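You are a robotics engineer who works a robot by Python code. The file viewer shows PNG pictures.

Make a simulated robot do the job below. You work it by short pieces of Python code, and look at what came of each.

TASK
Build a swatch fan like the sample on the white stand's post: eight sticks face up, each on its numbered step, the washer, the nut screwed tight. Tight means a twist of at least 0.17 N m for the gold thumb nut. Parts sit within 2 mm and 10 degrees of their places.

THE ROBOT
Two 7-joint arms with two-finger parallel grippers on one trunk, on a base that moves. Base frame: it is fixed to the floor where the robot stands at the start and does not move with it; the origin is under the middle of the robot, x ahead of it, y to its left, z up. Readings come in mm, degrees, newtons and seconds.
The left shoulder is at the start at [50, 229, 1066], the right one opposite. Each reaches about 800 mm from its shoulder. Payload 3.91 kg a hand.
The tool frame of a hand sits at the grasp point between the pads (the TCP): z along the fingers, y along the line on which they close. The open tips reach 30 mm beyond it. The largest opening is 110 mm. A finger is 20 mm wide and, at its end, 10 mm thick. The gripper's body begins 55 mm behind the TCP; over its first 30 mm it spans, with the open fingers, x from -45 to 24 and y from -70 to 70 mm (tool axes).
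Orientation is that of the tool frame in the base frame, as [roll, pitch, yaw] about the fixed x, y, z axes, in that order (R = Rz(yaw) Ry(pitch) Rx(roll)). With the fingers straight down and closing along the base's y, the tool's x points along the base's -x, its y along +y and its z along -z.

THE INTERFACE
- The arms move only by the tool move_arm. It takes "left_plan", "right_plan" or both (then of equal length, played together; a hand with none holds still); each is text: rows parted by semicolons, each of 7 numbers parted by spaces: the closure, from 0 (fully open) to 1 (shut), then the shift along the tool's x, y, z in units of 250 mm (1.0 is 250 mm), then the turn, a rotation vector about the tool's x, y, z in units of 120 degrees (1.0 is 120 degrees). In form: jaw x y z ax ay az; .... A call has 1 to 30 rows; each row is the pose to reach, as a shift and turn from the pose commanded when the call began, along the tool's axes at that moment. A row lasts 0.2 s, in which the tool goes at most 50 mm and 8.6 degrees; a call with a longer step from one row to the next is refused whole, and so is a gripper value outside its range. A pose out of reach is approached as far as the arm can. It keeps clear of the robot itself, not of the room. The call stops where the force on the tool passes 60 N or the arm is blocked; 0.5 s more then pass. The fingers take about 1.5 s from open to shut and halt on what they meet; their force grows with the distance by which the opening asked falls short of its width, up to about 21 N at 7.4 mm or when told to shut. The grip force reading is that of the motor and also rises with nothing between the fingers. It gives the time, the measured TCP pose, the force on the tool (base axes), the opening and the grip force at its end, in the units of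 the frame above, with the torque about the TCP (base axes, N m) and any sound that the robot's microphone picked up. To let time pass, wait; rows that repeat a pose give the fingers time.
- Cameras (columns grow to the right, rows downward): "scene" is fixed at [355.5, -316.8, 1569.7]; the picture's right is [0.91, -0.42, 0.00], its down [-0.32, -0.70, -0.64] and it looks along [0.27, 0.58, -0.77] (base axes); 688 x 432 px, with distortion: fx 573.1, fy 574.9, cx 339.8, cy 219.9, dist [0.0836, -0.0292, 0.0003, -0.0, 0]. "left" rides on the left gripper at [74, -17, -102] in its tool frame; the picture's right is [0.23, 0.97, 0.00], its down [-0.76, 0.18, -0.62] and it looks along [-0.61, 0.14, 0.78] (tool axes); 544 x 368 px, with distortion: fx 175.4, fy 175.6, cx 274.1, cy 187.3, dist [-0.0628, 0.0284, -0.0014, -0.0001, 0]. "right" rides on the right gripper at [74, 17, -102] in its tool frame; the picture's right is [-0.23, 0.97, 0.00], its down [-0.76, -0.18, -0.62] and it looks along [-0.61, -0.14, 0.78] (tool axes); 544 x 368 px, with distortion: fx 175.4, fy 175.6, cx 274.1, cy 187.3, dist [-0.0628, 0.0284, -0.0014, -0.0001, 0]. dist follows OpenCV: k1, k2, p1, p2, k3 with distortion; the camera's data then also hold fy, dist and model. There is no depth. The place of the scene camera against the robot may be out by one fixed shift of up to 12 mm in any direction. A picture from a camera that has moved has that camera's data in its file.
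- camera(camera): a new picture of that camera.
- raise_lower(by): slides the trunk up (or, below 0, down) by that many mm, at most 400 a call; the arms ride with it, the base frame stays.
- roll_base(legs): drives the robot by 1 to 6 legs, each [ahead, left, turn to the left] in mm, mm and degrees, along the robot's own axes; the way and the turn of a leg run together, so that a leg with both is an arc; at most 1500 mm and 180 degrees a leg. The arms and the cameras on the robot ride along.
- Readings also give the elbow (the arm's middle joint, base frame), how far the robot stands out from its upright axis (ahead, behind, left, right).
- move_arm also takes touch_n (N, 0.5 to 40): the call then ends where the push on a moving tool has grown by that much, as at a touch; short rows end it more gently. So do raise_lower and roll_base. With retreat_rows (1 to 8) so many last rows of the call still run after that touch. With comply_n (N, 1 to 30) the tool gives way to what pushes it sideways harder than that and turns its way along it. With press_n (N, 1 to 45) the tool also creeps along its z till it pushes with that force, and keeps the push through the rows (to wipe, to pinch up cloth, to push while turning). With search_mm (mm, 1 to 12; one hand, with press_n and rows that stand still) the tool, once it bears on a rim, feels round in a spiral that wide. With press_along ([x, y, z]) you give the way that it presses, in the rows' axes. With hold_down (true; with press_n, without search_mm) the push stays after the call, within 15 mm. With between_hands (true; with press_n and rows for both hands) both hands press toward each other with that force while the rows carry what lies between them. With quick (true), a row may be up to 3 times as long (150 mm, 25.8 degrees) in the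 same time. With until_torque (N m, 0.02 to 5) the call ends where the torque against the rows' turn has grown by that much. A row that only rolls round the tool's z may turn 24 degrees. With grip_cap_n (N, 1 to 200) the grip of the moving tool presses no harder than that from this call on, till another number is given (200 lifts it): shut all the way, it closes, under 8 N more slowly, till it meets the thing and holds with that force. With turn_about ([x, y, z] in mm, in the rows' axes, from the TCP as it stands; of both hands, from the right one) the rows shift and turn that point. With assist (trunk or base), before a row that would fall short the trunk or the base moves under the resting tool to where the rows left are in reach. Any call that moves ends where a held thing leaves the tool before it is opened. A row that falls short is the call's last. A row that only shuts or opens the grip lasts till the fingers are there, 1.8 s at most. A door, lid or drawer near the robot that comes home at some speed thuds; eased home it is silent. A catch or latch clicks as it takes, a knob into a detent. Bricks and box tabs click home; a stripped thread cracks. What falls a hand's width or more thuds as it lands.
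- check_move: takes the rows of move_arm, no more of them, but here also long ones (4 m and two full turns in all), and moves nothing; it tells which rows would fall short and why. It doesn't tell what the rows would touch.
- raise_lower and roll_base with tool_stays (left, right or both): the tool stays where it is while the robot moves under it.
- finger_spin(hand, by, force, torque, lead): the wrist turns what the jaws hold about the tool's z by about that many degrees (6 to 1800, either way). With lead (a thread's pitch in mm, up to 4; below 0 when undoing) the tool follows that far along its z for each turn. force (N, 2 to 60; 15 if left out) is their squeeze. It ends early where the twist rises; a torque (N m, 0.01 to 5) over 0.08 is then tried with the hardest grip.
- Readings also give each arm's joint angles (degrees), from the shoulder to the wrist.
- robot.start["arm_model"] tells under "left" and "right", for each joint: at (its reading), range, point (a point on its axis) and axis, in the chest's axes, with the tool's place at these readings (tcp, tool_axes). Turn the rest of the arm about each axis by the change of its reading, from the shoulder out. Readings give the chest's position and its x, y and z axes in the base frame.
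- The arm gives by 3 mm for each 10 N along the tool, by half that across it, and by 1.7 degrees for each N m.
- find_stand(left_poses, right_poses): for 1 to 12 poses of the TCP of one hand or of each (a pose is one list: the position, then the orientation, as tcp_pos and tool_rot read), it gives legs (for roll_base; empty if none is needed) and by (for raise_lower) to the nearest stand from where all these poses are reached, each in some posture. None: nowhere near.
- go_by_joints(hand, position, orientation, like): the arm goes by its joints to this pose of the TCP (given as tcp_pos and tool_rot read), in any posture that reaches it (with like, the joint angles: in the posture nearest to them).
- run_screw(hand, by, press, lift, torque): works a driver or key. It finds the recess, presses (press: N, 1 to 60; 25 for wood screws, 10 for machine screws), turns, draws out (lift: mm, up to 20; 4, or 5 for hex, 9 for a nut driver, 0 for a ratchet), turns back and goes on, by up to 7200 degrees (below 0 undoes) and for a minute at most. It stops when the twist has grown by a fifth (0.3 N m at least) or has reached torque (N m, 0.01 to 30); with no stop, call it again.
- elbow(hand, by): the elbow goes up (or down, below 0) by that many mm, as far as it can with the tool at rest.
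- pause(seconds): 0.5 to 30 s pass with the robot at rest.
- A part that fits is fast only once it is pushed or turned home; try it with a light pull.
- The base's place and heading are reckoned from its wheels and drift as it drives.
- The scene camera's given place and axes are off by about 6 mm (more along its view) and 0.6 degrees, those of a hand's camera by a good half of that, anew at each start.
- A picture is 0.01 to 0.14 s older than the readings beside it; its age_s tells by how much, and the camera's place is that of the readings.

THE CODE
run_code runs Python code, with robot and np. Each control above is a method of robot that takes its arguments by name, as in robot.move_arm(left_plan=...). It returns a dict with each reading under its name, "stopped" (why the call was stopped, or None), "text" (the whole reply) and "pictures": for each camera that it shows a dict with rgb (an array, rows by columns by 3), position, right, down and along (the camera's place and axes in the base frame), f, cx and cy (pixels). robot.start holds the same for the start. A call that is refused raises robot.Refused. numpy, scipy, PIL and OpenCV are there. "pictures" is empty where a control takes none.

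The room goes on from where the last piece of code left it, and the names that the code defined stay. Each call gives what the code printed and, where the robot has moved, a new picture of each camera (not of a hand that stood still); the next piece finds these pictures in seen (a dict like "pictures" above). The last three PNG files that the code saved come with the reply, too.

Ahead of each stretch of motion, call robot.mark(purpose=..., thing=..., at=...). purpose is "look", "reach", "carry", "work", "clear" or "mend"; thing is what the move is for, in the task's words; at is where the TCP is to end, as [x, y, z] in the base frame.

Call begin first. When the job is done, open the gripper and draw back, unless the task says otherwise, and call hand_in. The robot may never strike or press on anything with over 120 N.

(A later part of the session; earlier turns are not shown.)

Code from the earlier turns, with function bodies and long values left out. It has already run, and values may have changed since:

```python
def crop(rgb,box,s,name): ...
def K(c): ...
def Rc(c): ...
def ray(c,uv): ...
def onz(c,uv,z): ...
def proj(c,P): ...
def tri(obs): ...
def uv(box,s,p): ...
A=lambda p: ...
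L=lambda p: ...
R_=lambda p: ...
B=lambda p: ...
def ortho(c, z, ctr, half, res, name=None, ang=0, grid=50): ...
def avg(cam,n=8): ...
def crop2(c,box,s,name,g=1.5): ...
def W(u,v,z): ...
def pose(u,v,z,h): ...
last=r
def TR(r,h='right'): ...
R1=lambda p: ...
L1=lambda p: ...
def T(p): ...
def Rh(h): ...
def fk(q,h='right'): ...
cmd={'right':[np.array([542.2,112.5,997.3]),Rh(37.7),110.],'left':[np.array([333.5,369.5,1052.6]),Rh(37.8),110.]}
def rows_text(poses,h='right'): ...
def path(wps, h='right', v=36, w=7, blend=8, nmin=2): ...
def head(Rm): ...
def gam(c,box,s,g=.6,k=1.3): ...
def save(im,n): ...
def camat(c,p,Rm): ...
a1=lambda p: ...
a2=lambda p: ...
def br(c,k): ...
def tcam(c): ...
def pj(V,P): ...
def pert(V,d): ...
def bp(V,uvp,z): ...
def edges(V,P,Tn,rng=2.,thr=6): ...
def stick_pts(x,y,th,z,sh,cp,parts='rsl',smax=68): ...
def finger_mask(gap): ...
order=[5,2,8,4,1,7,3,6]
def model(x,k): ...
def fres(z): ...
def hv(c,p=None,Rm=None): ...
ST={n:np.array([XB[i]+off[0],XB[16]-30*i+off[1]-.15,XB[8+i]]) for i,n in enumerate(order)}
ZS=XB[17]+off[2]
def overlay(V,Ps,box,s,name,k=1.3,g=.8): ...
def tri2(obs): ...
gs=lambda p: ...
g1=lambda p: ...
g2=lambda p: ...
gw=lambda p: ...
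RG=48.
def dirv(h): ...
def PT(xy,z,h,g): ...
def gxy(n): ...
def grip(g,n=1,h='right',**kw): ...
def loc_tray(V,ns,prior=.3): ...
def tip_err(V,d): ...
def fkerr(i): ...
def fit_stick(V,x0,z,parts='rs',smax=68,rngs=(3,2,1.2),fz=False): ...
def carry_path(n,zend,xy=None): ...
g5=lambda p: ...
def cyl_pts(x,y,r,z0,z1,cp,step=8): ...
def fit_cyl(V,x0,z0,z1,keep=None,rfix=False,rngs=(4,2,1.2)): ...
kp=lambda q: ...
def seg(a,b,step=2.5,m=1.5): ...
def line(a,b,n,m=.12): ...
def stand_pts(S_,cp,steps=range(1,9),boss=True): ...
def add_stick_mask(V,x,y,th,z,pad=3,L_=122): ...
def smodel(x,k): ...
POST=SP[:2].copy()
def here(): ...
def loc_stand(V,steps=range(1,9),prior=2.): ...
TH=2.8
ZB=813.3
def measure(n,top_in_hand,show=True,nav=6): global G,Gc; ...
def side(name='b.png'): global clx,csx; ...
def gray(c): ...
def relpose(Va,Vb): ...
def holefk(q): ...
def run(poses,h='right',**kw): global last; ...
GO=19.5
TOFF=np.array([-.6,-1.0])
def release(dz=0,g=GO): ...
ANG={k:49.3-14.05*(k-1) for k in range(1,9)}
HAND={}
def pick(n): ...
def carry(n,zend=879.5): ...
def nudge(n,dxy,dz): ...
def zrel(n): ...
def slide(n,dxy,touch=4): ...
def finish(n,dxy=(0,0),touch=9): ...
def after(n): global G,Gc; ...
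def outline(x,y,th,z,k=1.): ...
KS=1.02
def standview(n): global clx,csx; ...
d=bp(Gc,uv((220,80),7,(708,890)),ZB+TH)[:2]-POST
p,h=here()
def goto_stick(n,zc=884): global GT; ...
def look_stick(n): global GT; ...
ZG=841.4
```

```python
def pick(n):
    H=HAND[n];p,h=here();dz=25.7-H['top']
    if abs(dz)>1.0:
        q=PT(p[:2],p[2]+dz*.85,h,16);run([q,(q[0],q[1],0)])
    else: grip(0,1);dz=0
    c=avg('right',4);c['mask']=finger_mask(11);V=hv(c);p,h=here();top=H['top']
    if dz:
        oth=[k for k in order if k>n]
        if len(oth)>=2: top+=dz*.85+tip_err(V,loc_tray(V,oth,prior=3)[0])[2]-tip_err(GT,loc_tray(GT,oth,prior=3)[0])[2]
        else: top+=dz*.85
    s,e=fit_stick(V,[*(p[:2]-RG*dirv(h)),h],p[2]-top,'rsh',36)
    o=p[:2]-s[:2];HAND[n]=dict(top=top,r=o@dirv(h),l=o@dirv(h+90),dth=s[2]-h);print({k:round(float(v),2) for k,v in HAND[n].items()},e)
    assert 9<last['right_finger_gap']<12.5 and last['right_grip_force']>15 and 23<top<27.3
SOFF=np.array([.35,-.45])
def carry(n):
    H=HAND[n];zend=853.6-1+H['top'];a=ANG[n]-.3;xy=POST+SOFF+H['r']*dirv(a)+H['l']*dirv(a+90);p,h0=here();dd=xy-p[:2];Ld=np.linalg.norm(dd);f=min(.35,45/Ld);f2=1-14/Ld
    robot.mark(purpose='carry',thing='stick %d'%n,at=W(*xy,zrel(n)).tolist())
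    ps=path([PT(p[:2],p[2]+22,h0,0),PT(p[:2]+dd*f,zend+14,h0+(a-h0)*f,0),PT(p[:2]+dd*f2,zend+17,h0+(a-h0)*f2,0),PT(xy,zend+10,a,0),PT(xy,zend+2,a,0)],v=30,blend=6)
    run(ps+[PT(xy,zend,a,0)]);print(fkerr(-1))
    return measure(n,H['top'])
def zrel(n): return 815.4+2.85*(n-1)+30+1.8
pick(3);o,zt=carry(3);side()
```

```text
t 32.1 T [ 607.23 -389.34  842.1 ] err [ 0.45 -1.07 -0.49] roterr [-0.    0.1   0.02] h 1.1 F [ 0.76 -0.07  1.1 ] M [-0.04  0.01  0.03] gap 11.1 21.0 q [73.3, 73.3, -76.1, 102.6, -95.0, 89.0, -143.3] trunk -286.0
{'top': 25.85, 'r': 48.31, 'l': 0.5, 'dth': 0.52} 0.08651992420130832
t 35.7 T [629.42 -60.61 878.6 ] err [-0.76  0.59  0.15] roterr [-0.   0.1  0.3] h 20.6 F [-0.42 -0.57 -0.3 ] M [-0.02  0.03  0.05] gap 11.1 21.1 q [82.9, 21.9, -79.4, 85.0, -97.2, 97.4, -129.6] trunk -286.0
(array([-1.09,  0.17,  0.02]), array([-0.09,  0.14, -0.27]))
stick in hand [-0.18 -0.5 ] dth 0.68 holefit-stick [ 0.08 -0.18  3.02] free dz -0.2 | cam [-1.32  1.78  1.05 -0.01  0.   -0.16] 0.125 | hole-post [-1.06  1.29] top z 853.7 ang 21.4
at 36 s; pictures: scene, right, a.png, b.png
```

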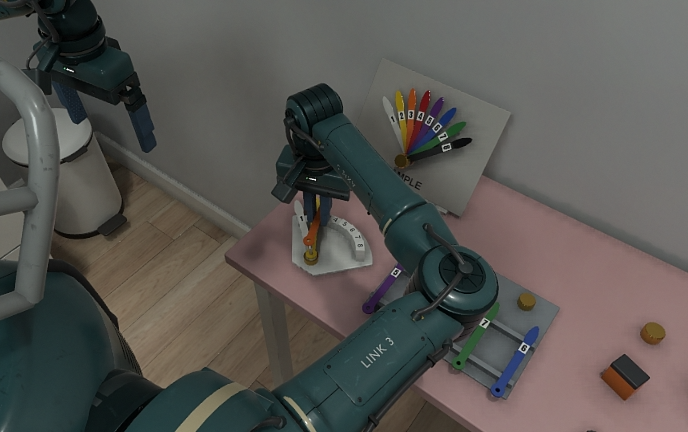

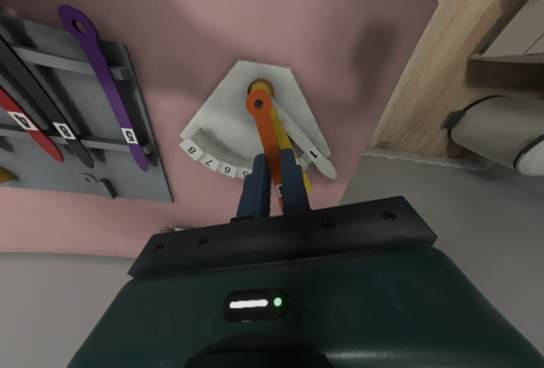

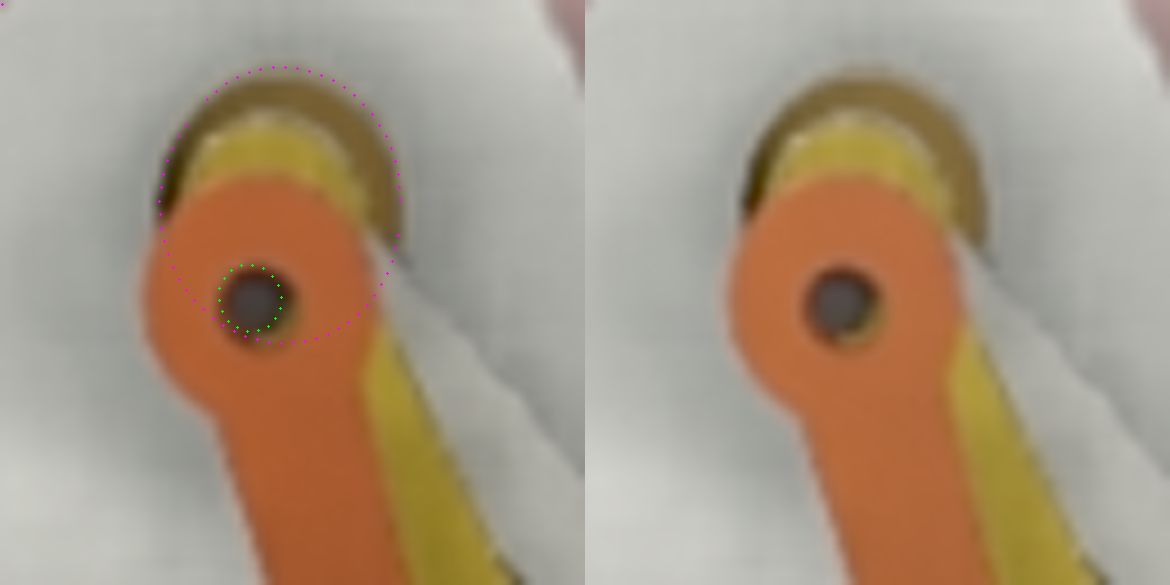

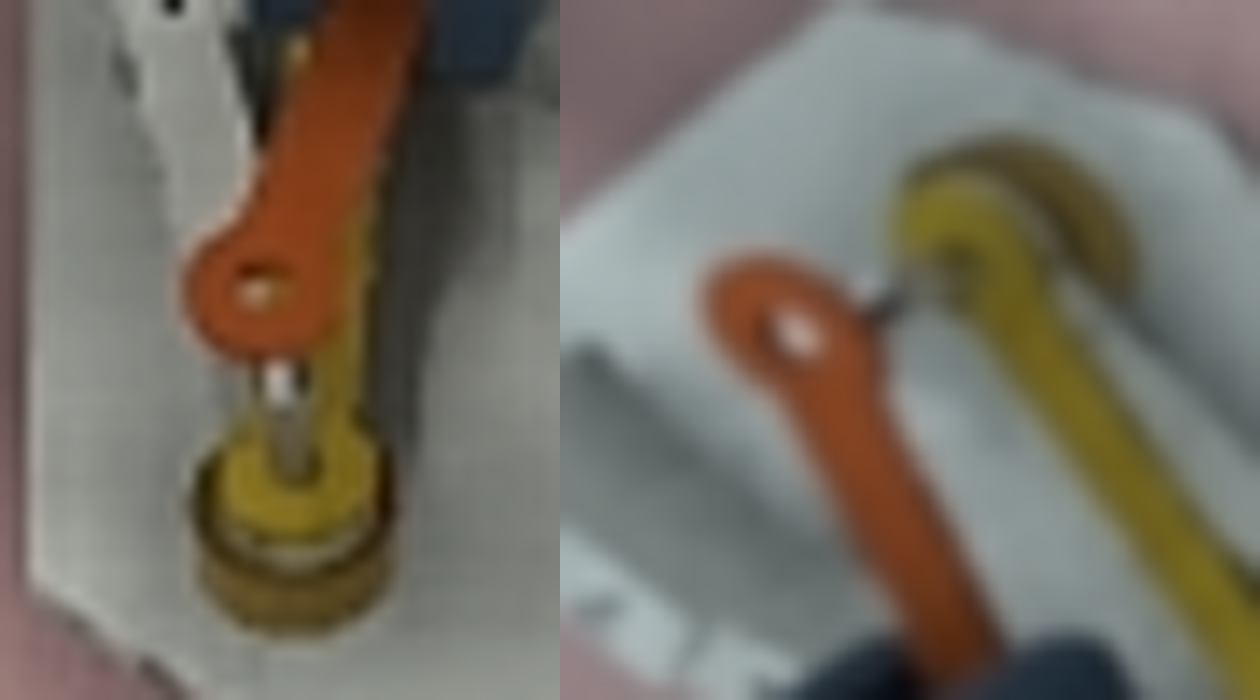

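```python
def thread(n,dxy,zt,touch=3.5):
    p,h=here();xy=p[:2]+dxy;tot=zt-845.5;k=int(np.ceil((tot-.6)/1.7))
    run([PT(xy,p[2]-d,h,0) for d in np.linspace(.6,tot,k+1)],touch_n=touch)
    return measure(n,HAND[n]['top'])
o,zt=thread(3,[.75,-.65],zt);side()
```

```text
t 37.3 T [633.01 -61.55 868.7 ] err [ 2.08  0.3  -1.6 ] roterr [-0.   0.1  0.3] h 20.6 F [0.15 0.49 0.  ] M [-0.   -0.02  0.04] gap 11.1 20.8 q [82.1, 22.1, -79.9, 84.8, -97.9, 96.5, -130.0] trunk -286.0
stick in hand [-0.22 -0.49] dth 0.53 holefit-stick [ 0.23 -0.18  3.31] free dz -0.7 | cam [-0.75  0.76 -0.27 -0.01  0.   -0.15] 0.116 | hole-post [ 0.22 -0.35] top z 844.2 ang 21.3
at 37 s; pictures: scene, right, a.png, b.png
```

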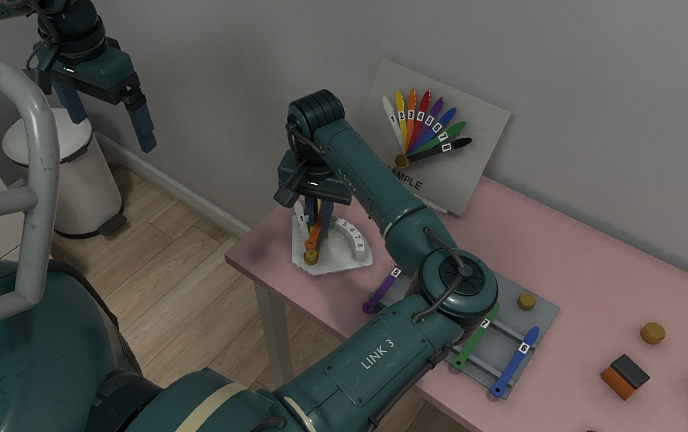

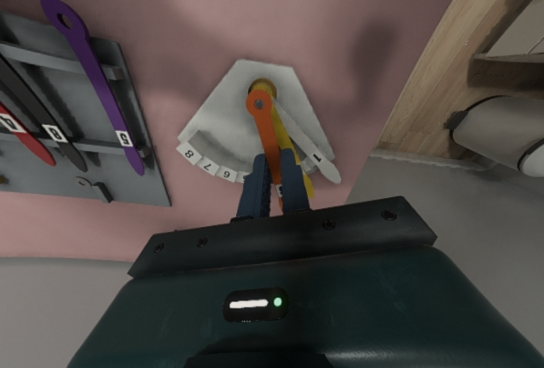

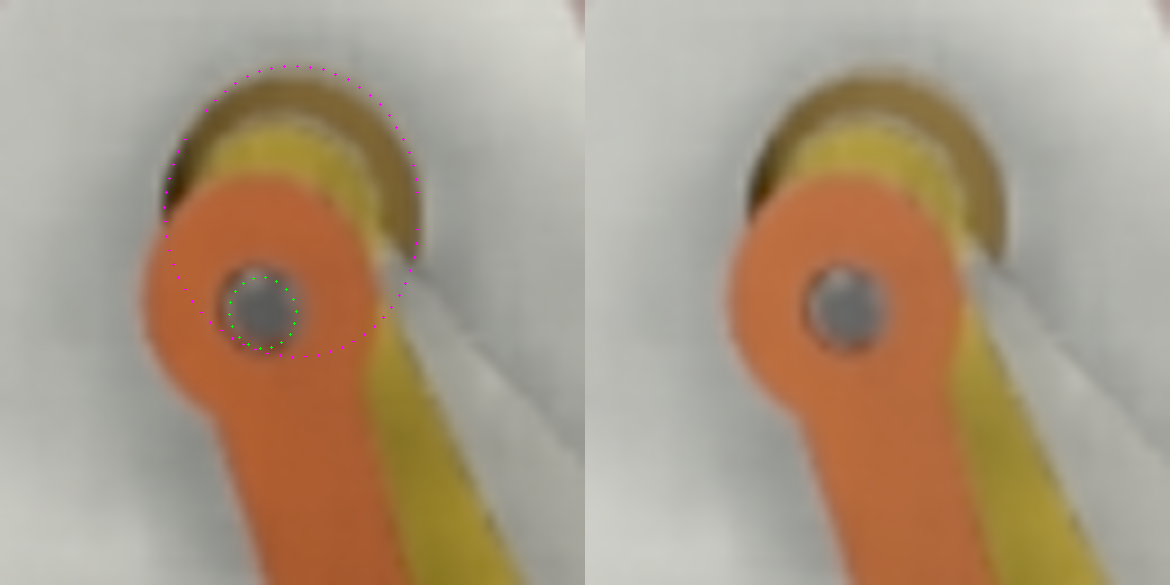

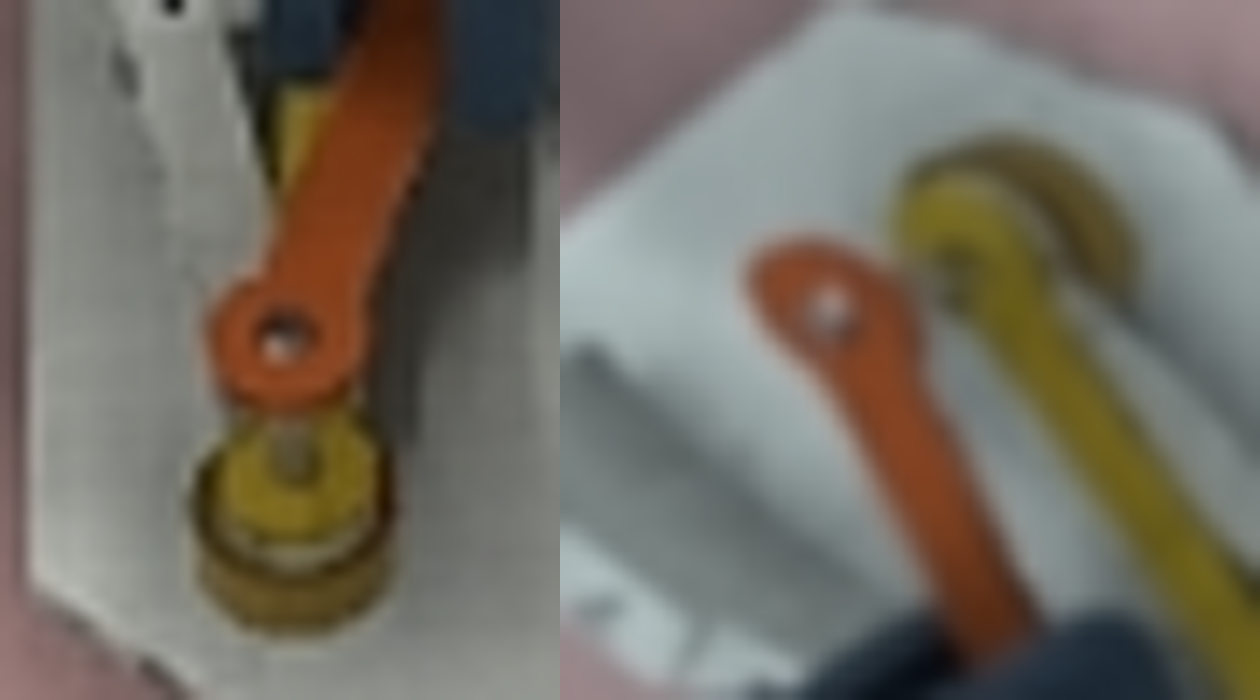

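```python
def setdown(n,dxy=(0,0)):
    o,zt=finish(n,dxy);cl_=zt+HAND[n]['top']-33-(ZB+2.85*(n-1));print('tip clearance %.1f'%cl_)
    assert last['stopped'] is None and .3<cl_<3.5 and last['right_wrist_force'][2]<2.2
    robot.mark(purpose='clear',thing='stick %d'%n,at=cmd['right'][0].tolist())
    grip(GO);after(n)
    overlay(Gc,[outline(*POST,ANG[k],ZB+TH*k,KS)[:-31] for k in range(1,n+1)],(170,70,420,220),5,'b.png',1.2,.9)
setdown(3,(-.1,.2))
```

```text
t 38.7 T [631.14 -61.21 851.1 ] err [ 0.31  0.44 -1.8 ] roterr [-0.   0.1  0.3] h 20.6 F [-1.41 -0.48  0.3 ] M [ 0.   -0.01 -0.02] gap 11.1 20.9 q [80.6, 22.0, -80.8, 84.5, -99.2, 94.8, -130.2] trunk -286.0
stick in hand [-0.37 -0.5 ] dth 0.41 holefit-stick [ 0.29 -0.08  3.2 ] free dz 1.0 | cam [-0.24  1.2  -0.55 -0.01  0.   -0.23] 0.132 | hole-post [0.47 0.22] top z 826.5 ang 21.1
tip clearance 0.3
t 39.3 T [631.06 -61.16 851.1 ] err [ 0.22  0.49 -1.8 ] roterr [-0.   0.1  0.3] h 20.6 F [-0.45  0.02 -0.1 ] M [-0.01 -0.   -0.01] gap 19.1 0.1 q [80.6, 22.0, -80.8, 84.5, -99.2, 94.8, -130.2] trunk -286.0
{'left_mean force': [0.12, -0.08, -0.05], 'right_mean force': [0.04, -0.18, 0.04]}
cam [-0.24  1.45 -0.66 -0.02  0.   -0.3 ] 0.105 stick (array([583.72, -78.2 ,  20.92, 824.15]), np.float64(0.11340247596199347)) want [584.87 -78.45] 21.199999999999996 821.6999999999999
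at 39 s; pictures: scene, right, a.png, b.png
```

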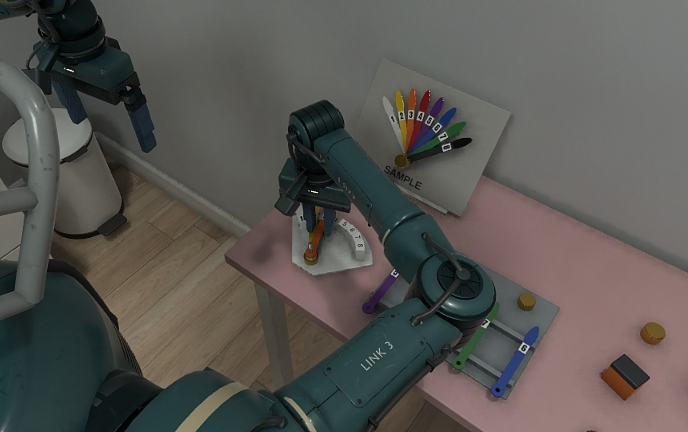

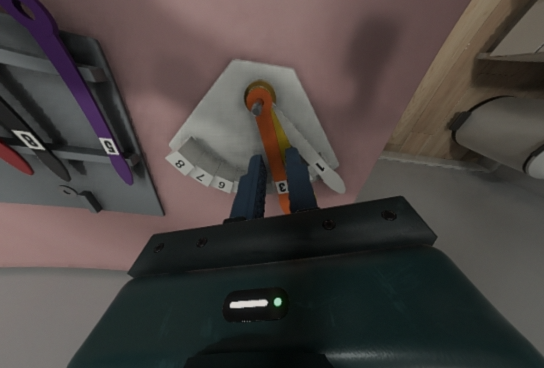

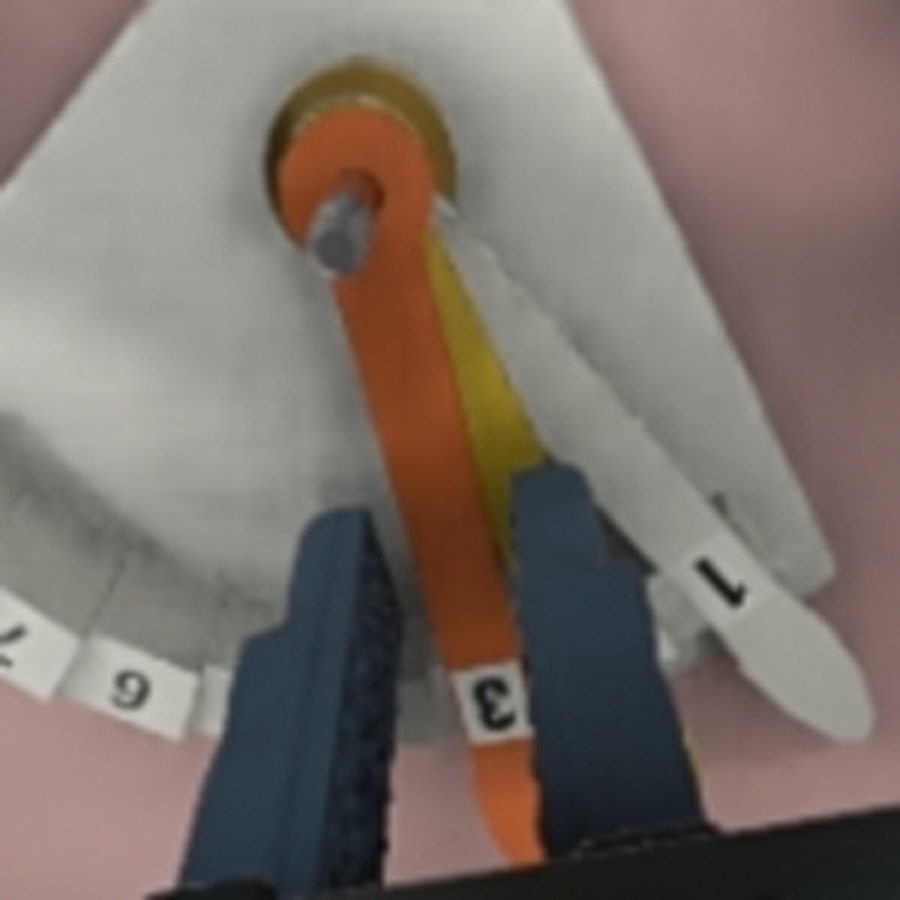

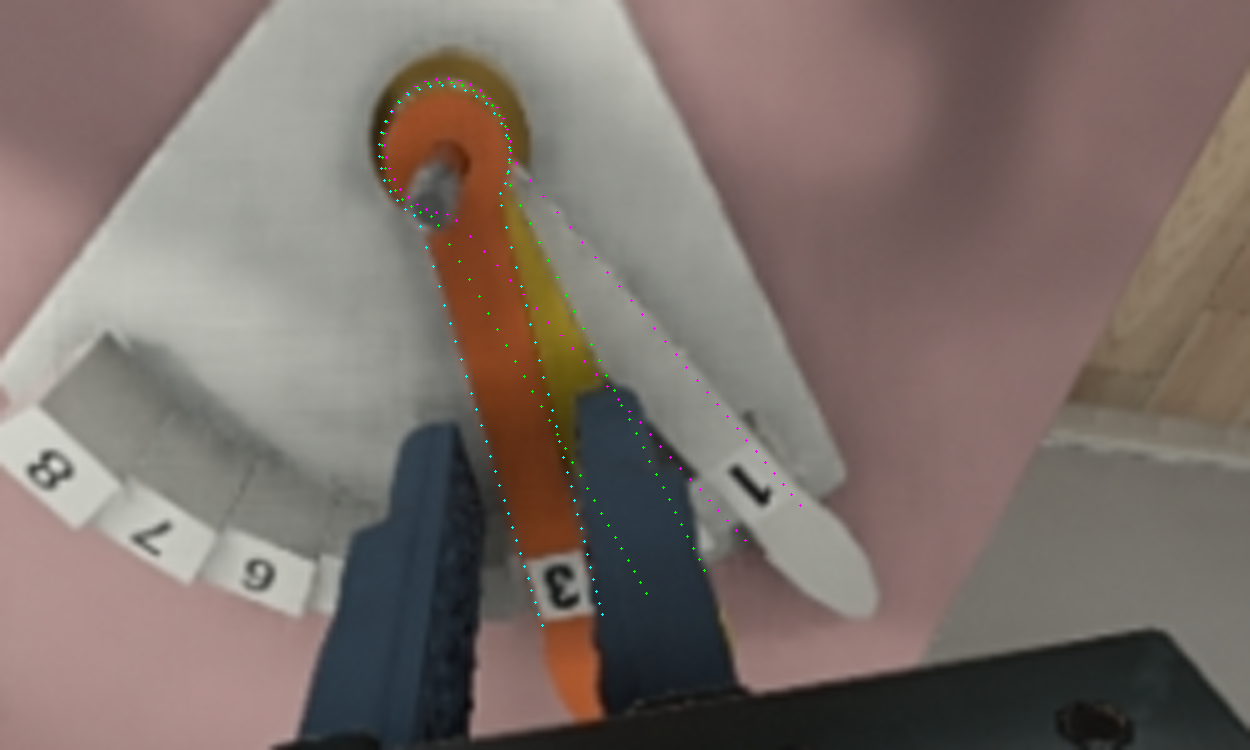

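```python
cmd['right'][0]=cmd['right'][0]+[0,0,-.8];ZG=841.6;SOFF=np.array([.7,-.9])
te=goto_stick(4);standview(3)
assert abs(HAND[4]['l'])<2.5
pick(4);o,zt=carry(4);side()
```

```text
t 42.1 T [ 606.75 -296.5   839.9 ] err [-0.06  1.93 -1.7 ] roterr [-0.1  -0.    0.23] h 0.7 F [ 0.08 -1.52  0.1 ] M [-0.03 -0.01  0.02] gap 19.1 0.1 q [74.1, 62.0, -76.6, 106.2, -97.3, 91.3, -128.5] trunk -286.0
tray cam [-0.74  1.72 -1.82  0.21 -0.17 -0.27] 0.156 tip err [-0.41  1.84 -1.65] top by tray 24.07 {'top': np.float64(24.32), 'r': np.float64(46.88), 'l': np.float64(0.85), 'dth': np.float64(0.6)}
t 42.8 T [ 606.86 -297.13  843.2 ] err [0.05 1.3  0.43] roterr [-0.1  -0.    0.23] h 0.7 F [ 0.18 -0.1   0.5 ] M [ 0.01  0.04 -0.02] gap 11.1 21.3 q [74.3, 62.0, -76.4, 106.1, -97.1, 91.5, -128.7] trunk -286.0
{'top': 25.66, 'r': 46.59, 'l': 0.07, 'dth': 0.01} 0.1123917064621342
t 45.7 T [630.56 -74.57 876.7 ] err [-1.27 -0.85 -1.56] roterr [ 0.   -0.1   0.15] h 6.7 F [ 0.08 -0.27 -0.3 ] M [-0.02  0.   -0.01] gap 11.0 21.2 q [81.8, 24.2, -78.5, 86.9, -98.1, 97.5, -116.2] trunk -286.0
(array([-1.76, -0.6 , -2.91]), array([ 0.07, -0.17, -0.26]))
stick in hand [ 1.65 -0.08] dth 0.24 holefit-stick [-0.17  0.13  2.79] free dz -0.9 | cam [-1.05  0.75  0.37 -0.   -0.   -0.12] 0.106 | hole-post [-0.14 -0.4 ] top z 853.0 ang 7.0
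at 46 s; pictures: scene, right, c.png, a.png, b.png
```

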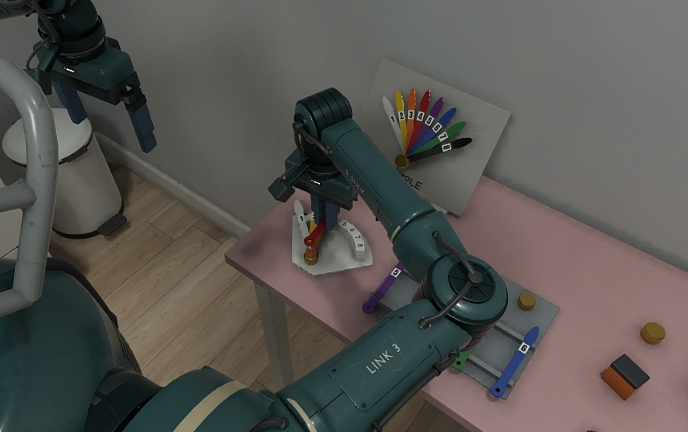

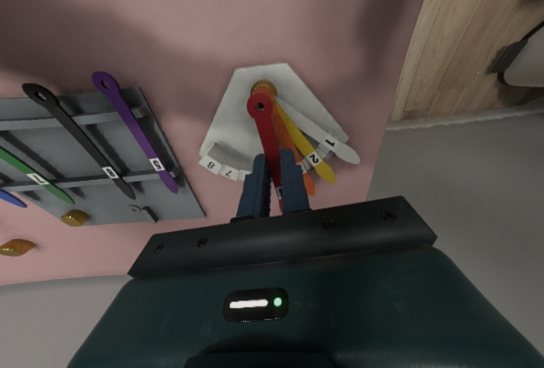

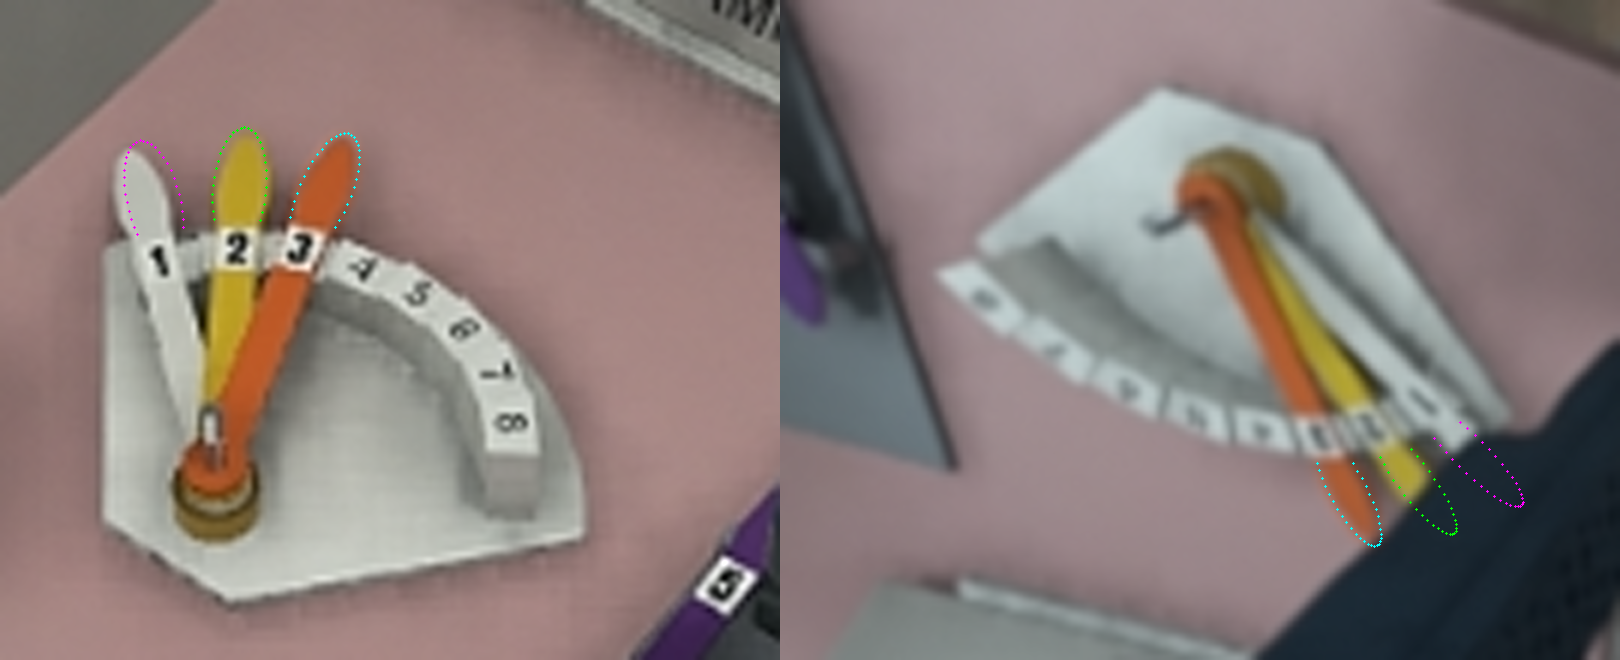

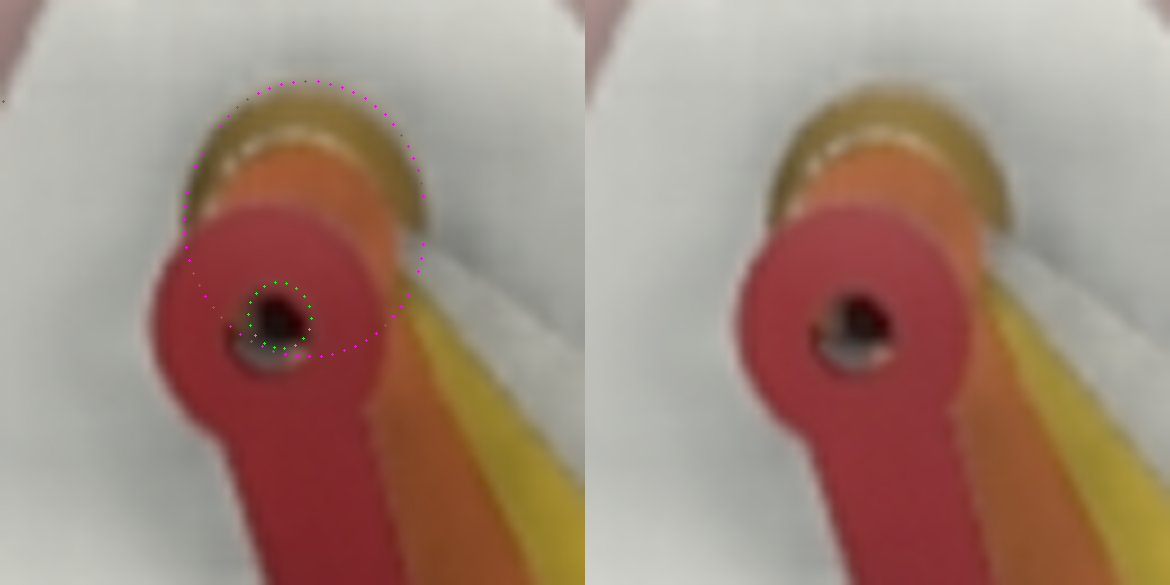

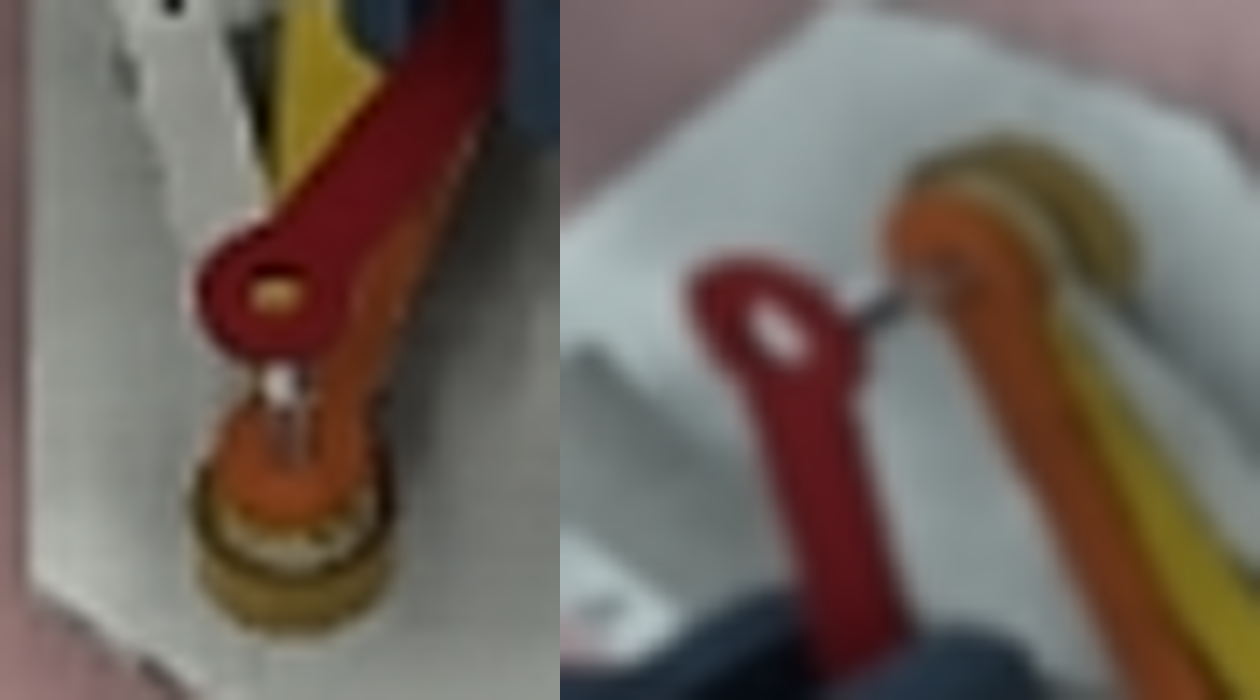

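```python
def inhand():
    p,h=here();return None
def put(n,dxy,zt):
    o,z2=thread(n,dxy,zt)
    p,h=here();G['c']['mask']=finger_mask(11);H=HAND[n]
    s,_=fit_stick(G,[*(p[:2]-H['r']*dirv(h)),h],p[2]-H['top'],'rs',36);dr=(p[:2]-s[:2])@dirv(h)-H['r'];print('shift in hand %.2f'%dr)
    assert last['stopped'] is None and abs(dr)<.55 and last['right_wrist_force'][2]<1.8 and np.linalg.norm(o-[0,.2])<1.0
    setdown(n,-.35*(o-[0,.2]))
put(4,[.1,.4],zt)
```

```text
t 47.3 T [631.54 -73.4  869.6 ] err [-0.38 -0.08 -1.19] roterr [ 0.   -0.2   0.15] h 6.7 F [-0.62 -1.14 -0.2 ] M [ 0.04  0.03 -0.01] gap 11.0 20.8 q [81.2, 24.0, -78.9, 86.5, -98.7, 96.8, -116.4] trunk -286.0
stick in hand [ 1.42 -0.15] dth 0.28 holefit-stick [-0.09  0.31  2.55] free dz 0.7 | cam [-0.61  1.32  0.82 -0.01 -0.   -0.31] 0.104 | hole-post [0.12 0.4 ] top z 846.0 ang 6.8
shift in hand -0.12
t 48.6 T [631.47 -74.16 856.6 ] err [-0.41 -0.77  0.85] roterr [-0.1  -0.1   0.15] h 6.7 F [ 0.12 -0.41  0.2 ] M [0.   0.01 0.07] gap 11.0 21.4 q [79.9, 24.0, -79.7, 86.2, -99.7, 95.4, -116.7] trunk -286.0
stick in hand [ 0.27 -0.65] dth 0.38 holefit-stick [ 1.35 -0.31  2.56] free dz 4.9 | cam [-0.28  1.37  1.52 -0.01 -0.   -0.15] 0.115 | hole-post [-0.69 -0.03] top z 831.6 ang 7.1
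tip clearance 2.4
t 49.2 T [631.43 -74.02 856.4 ] err [-0.45 -0.63  0.65] roterr [ 0.   -0.1   0.15] h 6.7 F [-0.18 -0.13  0.7 ] M [0.   0.04 0.03] gap 18.9 0.0 q [79.9, 24.0, -79.7, 86.2, -99.7, 95.4, -116.7] trunk -286.0
{'left_mean force': [-0.06, 0.0, 0.0], 'right_mean force': [0.07, -0.35, 0.02]}
cam [-0.37  1.79  0.88 -0.01 -0.   -0.31] 0.151 stick (array([584.62, -78.52,   7.61, 825.09]), np.float64(0.10591535786429926)) want [584.87 -78.45] 7.1499999999999915 824.5
at 49 s; pictures: scene, right, a.png, b.png
```

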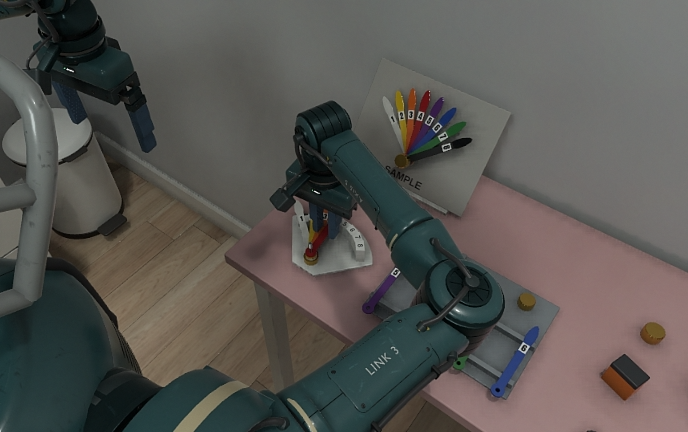

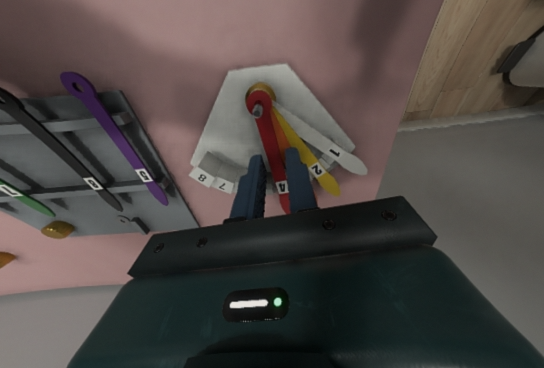

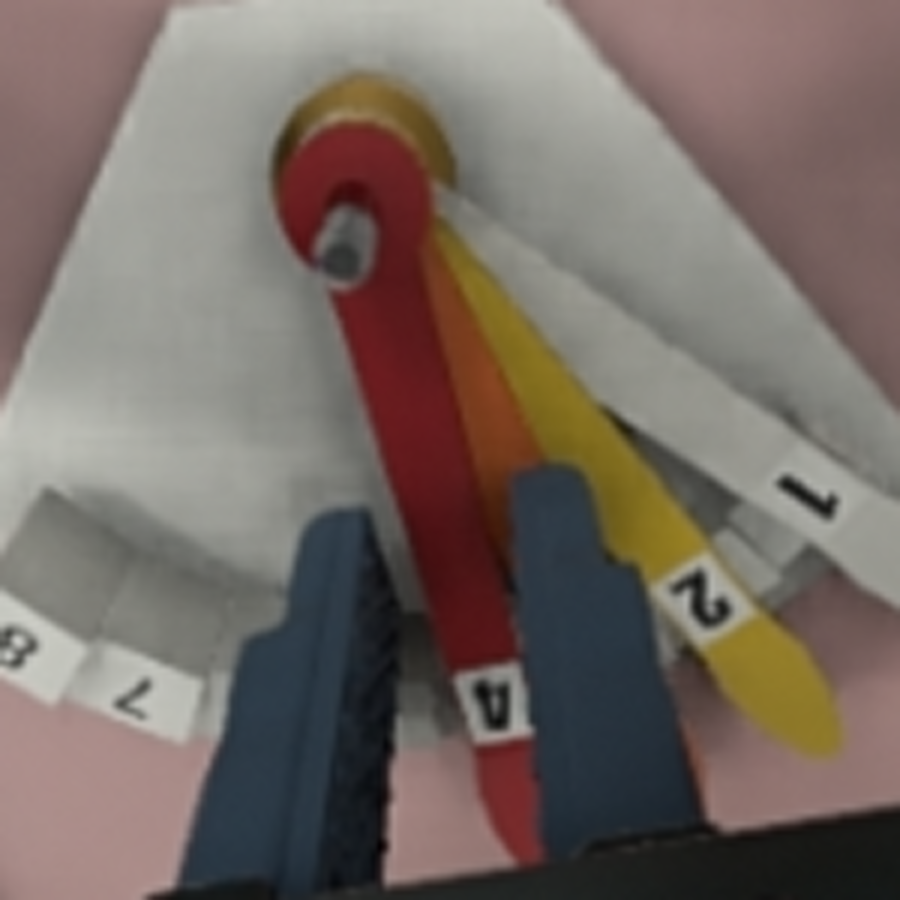

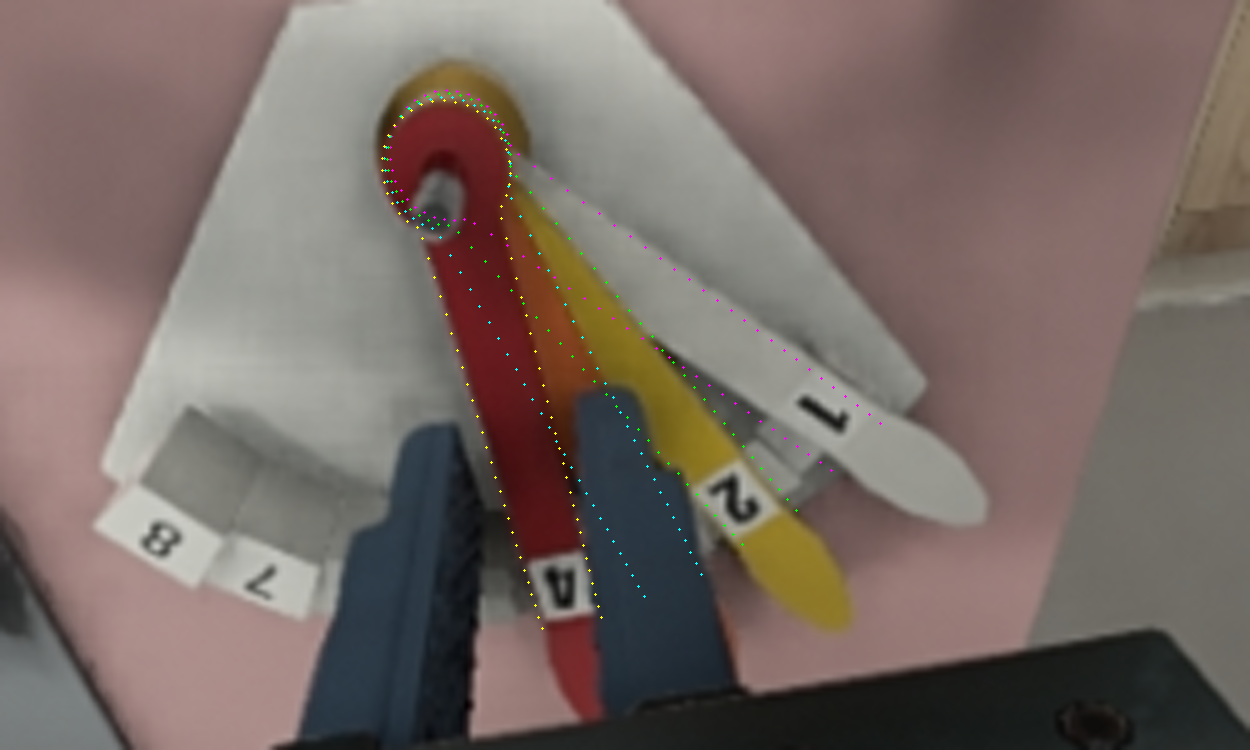

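```python
ZG=842.2;SOFF=np.array([.6,-.85])
te=goto_stick(5);standview(4)
assert abs(HAND[5]['l'])<2.5
pick(5);o,zt=carry(5);side()
```

```text
t 51.4 T [ 606.71 -210.17  845.2 ] err [-0.29 -1.7   3.  ] roterr [ 0.1  -0.2  -0.02] h 0.9 F [-0.64 -0.33  0.1 ] M [-0.03 -0.02  0.  ] gap 18.9 0.0 q [75.6, 48.7, -77.6, 104.5, -99.0, 93.7, -117.5] trunk -286.0
tray cam [-1.94 -1.09  1.05 -0.   -0.53  0.09] 0.15 tip err [-0.69 -0.99  1.74] top by tray 28.06 {'top': np.float64(28.33), 'r': np.float64(46.55), 'l': np.float64(-1.8), 'dth': np.float64(0.19)}
t 52.0 T [ 607.2  -208.85  843.7 ] err [ 0.2  -0.38  3.74] roterr [-0.   -0.2  -0.02] h 0.9 F [0.65 0.56 1.5 ] M [ 0.01  0.05 -0.01] gap 11.0 20.6 q [75.4, 48.5, -77.7, 104.5, -99.2, 93.5, -117.4] trunk -286.0
{'top': 26.53, 'r': 46.36, 'l': 0.35, 'dth': 0.48} 0.08170745072644947
t 54.3 T [630.98 -84.83 880.5 ] err [-0.54 -0.07  1.37] roterr [-0.1 -0.3 -0.1] h -7.1 F [-0.36 -0.03 -0.5 ] M [ 0.    0.   -0.01] gap 11.0 20.7 q [82.4, 26.0, -79.0, 88.1, -97.4, 97.3, -102.9] trunk -286.0
(array([-0.67, -0.15, -1.55]), array([-0.04, -0.27,  0.04]))
stick in hand [ 1.47 -0.49] dth 0.58 holefit-stick [ 0.16 -0.16  2.85] free dz 0.8 | cam [-0.18  2.13  0.85 -0.    0.    0.14] 0.108 | hole-post [0.36 1.39] top z 853.5 ang -6.5
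at 54 s; pictures: scene, right, c.png, a.png, b.png
```

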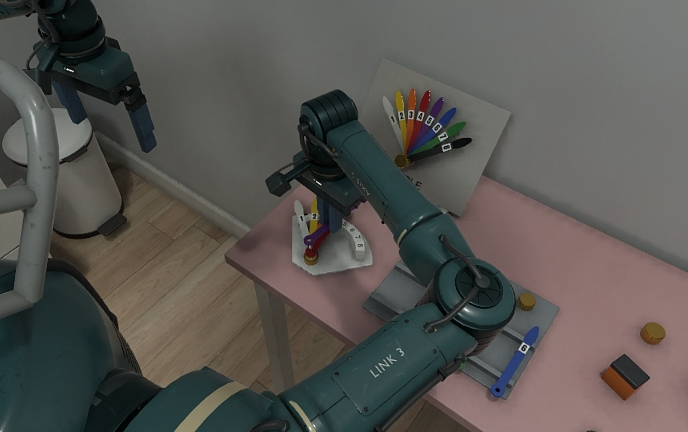

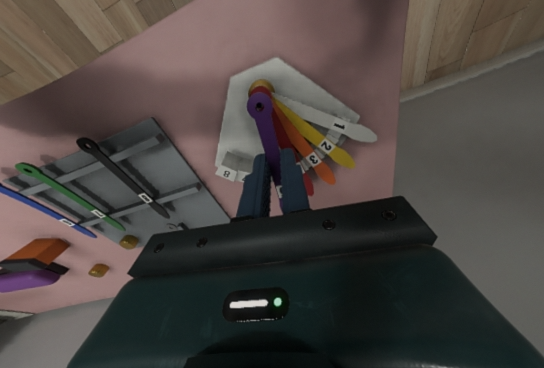

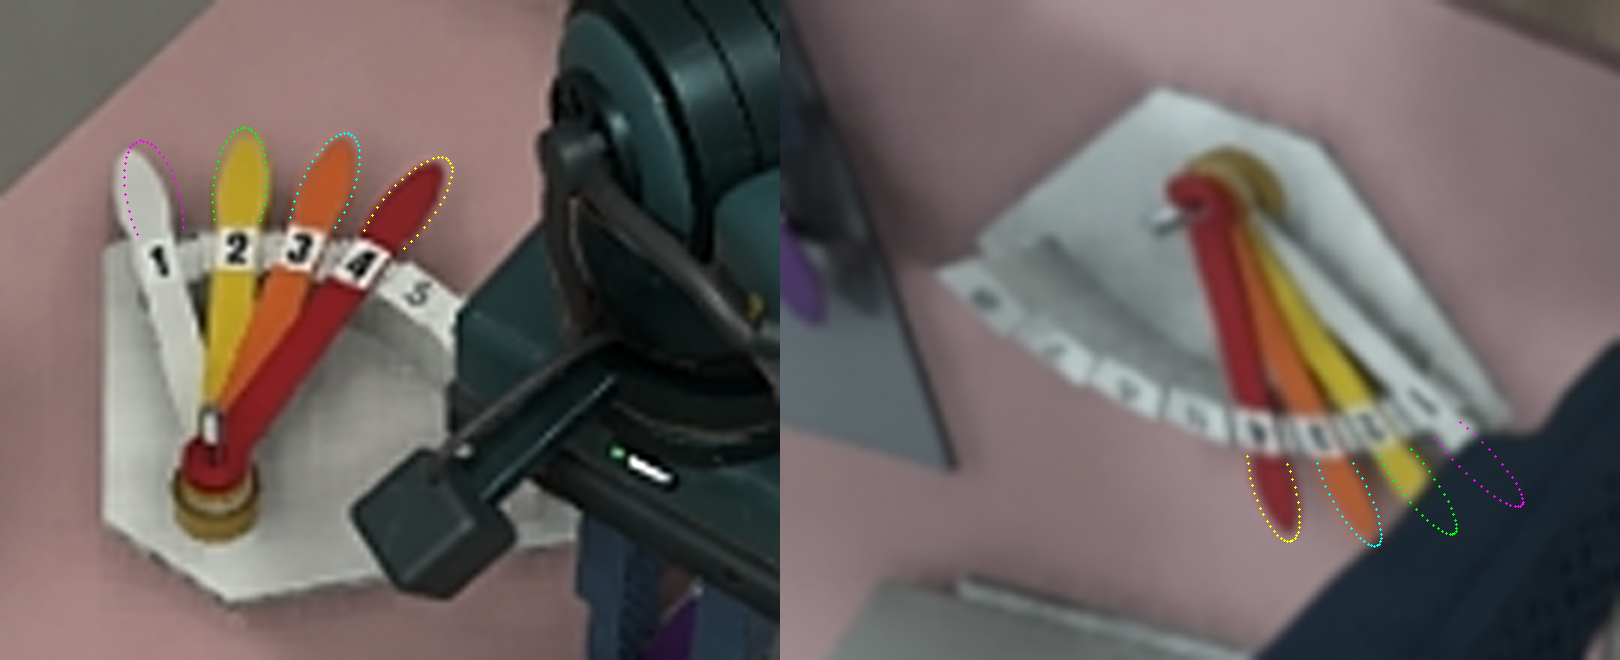

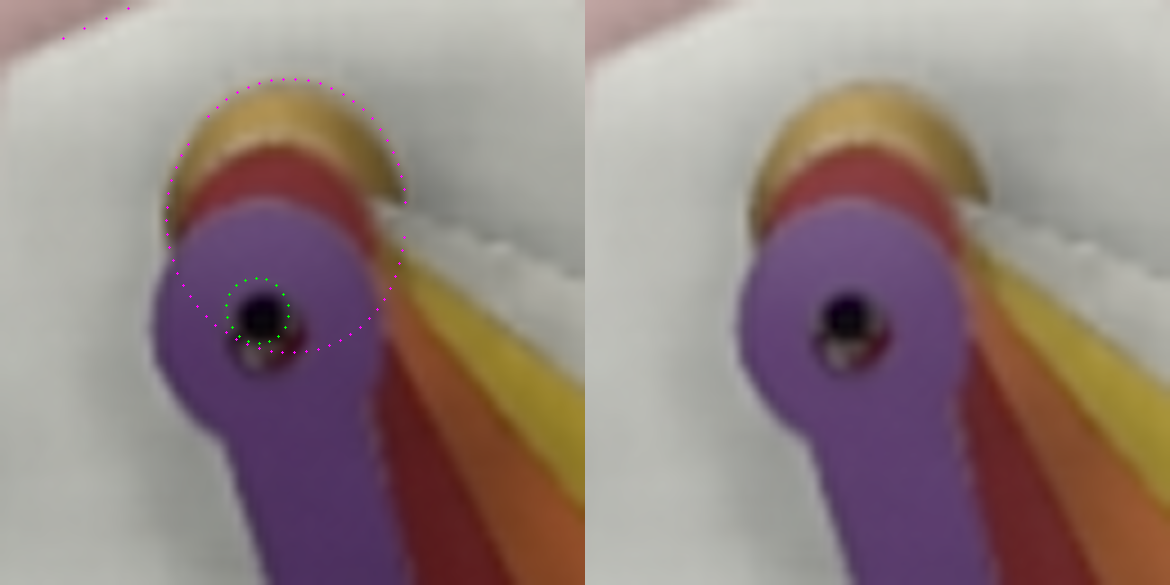

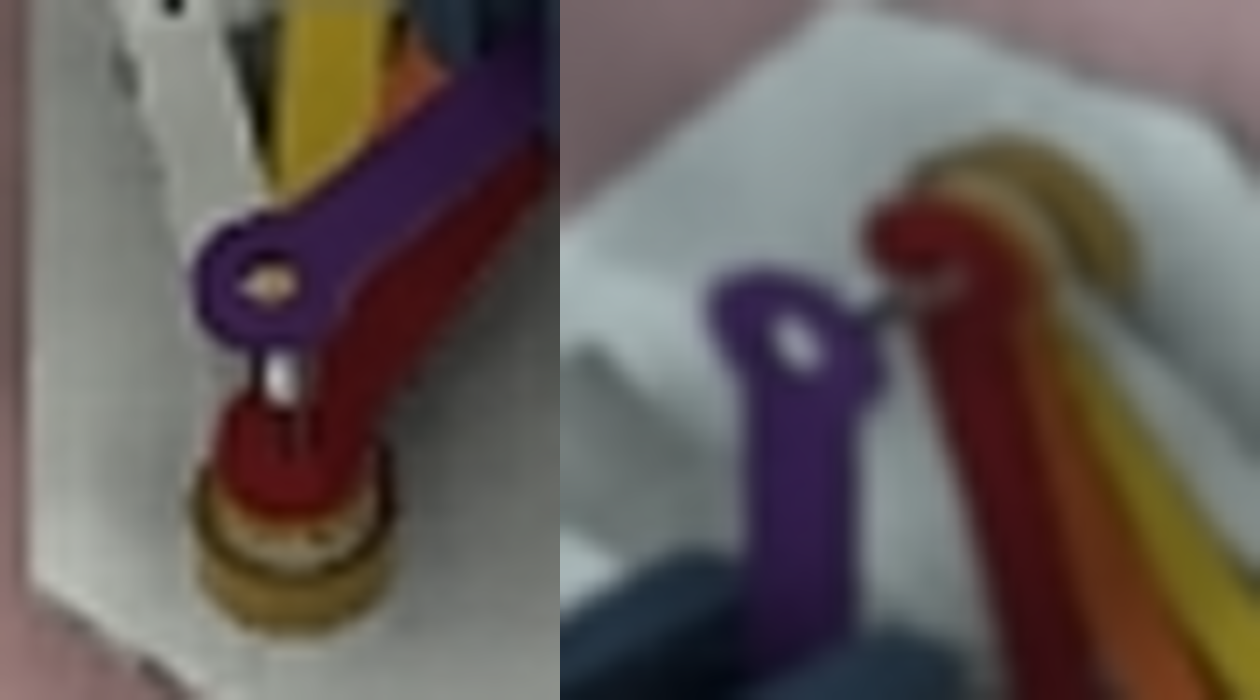

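```python
put(5,[-.1,-.8],zt)
```

```text
t 56.0 T [631.99 -86.53 871.5 ] err [ 0.57 -0.96  0.32] roterr [0.1 0.1 0.2] h -7.4 F [-1.55  1.76  0.3 ] M [ 0.01  0.08 -0.06] gap 11.0 20.4 q [81.8, 26.1, -79.3, 87.6, -97.6, 96.9, -103.3] trunk -286.0
stick in hand [ 1.26 -0.37] dth 0.22 holefit-stick [-0.15 -0.28  2.47] free dz 1.5 | cam [ 0.02  1.25  1.78 -0.01  0.   -0.09] 0.127 | hole-post [ 0.15 -0.27] top z 846.4 ang -7.1
shift in hand 0.29
t 57.2 T [632.08 -85.32 857.5 ] err [ 0.72  0.08 -1.1 ] roterr [ 0.3  0.1 -0. ] h -7.2 F [0.15 0.49 0.  ] M [0.08 0.02 0.01] gap 11.0 20.5 q [80.7, 26.0, -80.0, 87.6, -98.6, 95.7, -103.3] trunk -286.0
stick in hand [0.13 0.29] dth -1.27 holefit-stick [ 1.73 -0.63  2.7 ] free dz 3.3 | cam [-0.1   1.1   1.64 -0.01  0.01 -0.07] 0.117 | hole-post [-1.15  0.41] top z 833.7 ang -8.5
tip clearance 2.5
t 57.8 T [632.03 -85.41 857.4 ] err [ 0.67 -0.01 -1.2 ] roterr [0.3 0.  0. ] h -7.2 F [-0.59  1.01 -0.1 ] M [ 0.02 -0.01 -0.05] gap 19.1 0.1 q [80.7, 26.1, -80.0, 87.7, -98.7, 95.6, -103.3] trunk -286.0
{'left_mean force': [0.26, 0.12, -0.3], 'right_mean force': [-0.08, 0.28, 0.09]}
cam [-0.15  0.96  1.2  -0.01  0.01 -0.08] 0.141 stick (array([583.85, -78.3 ,  -7.12, 829.54]), np.float64(0.16873009632582325)) want [584.87 -78.45] -6.900000000000006 827.3
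at 58 s; pictures: scene, right, a.png, b.png
```

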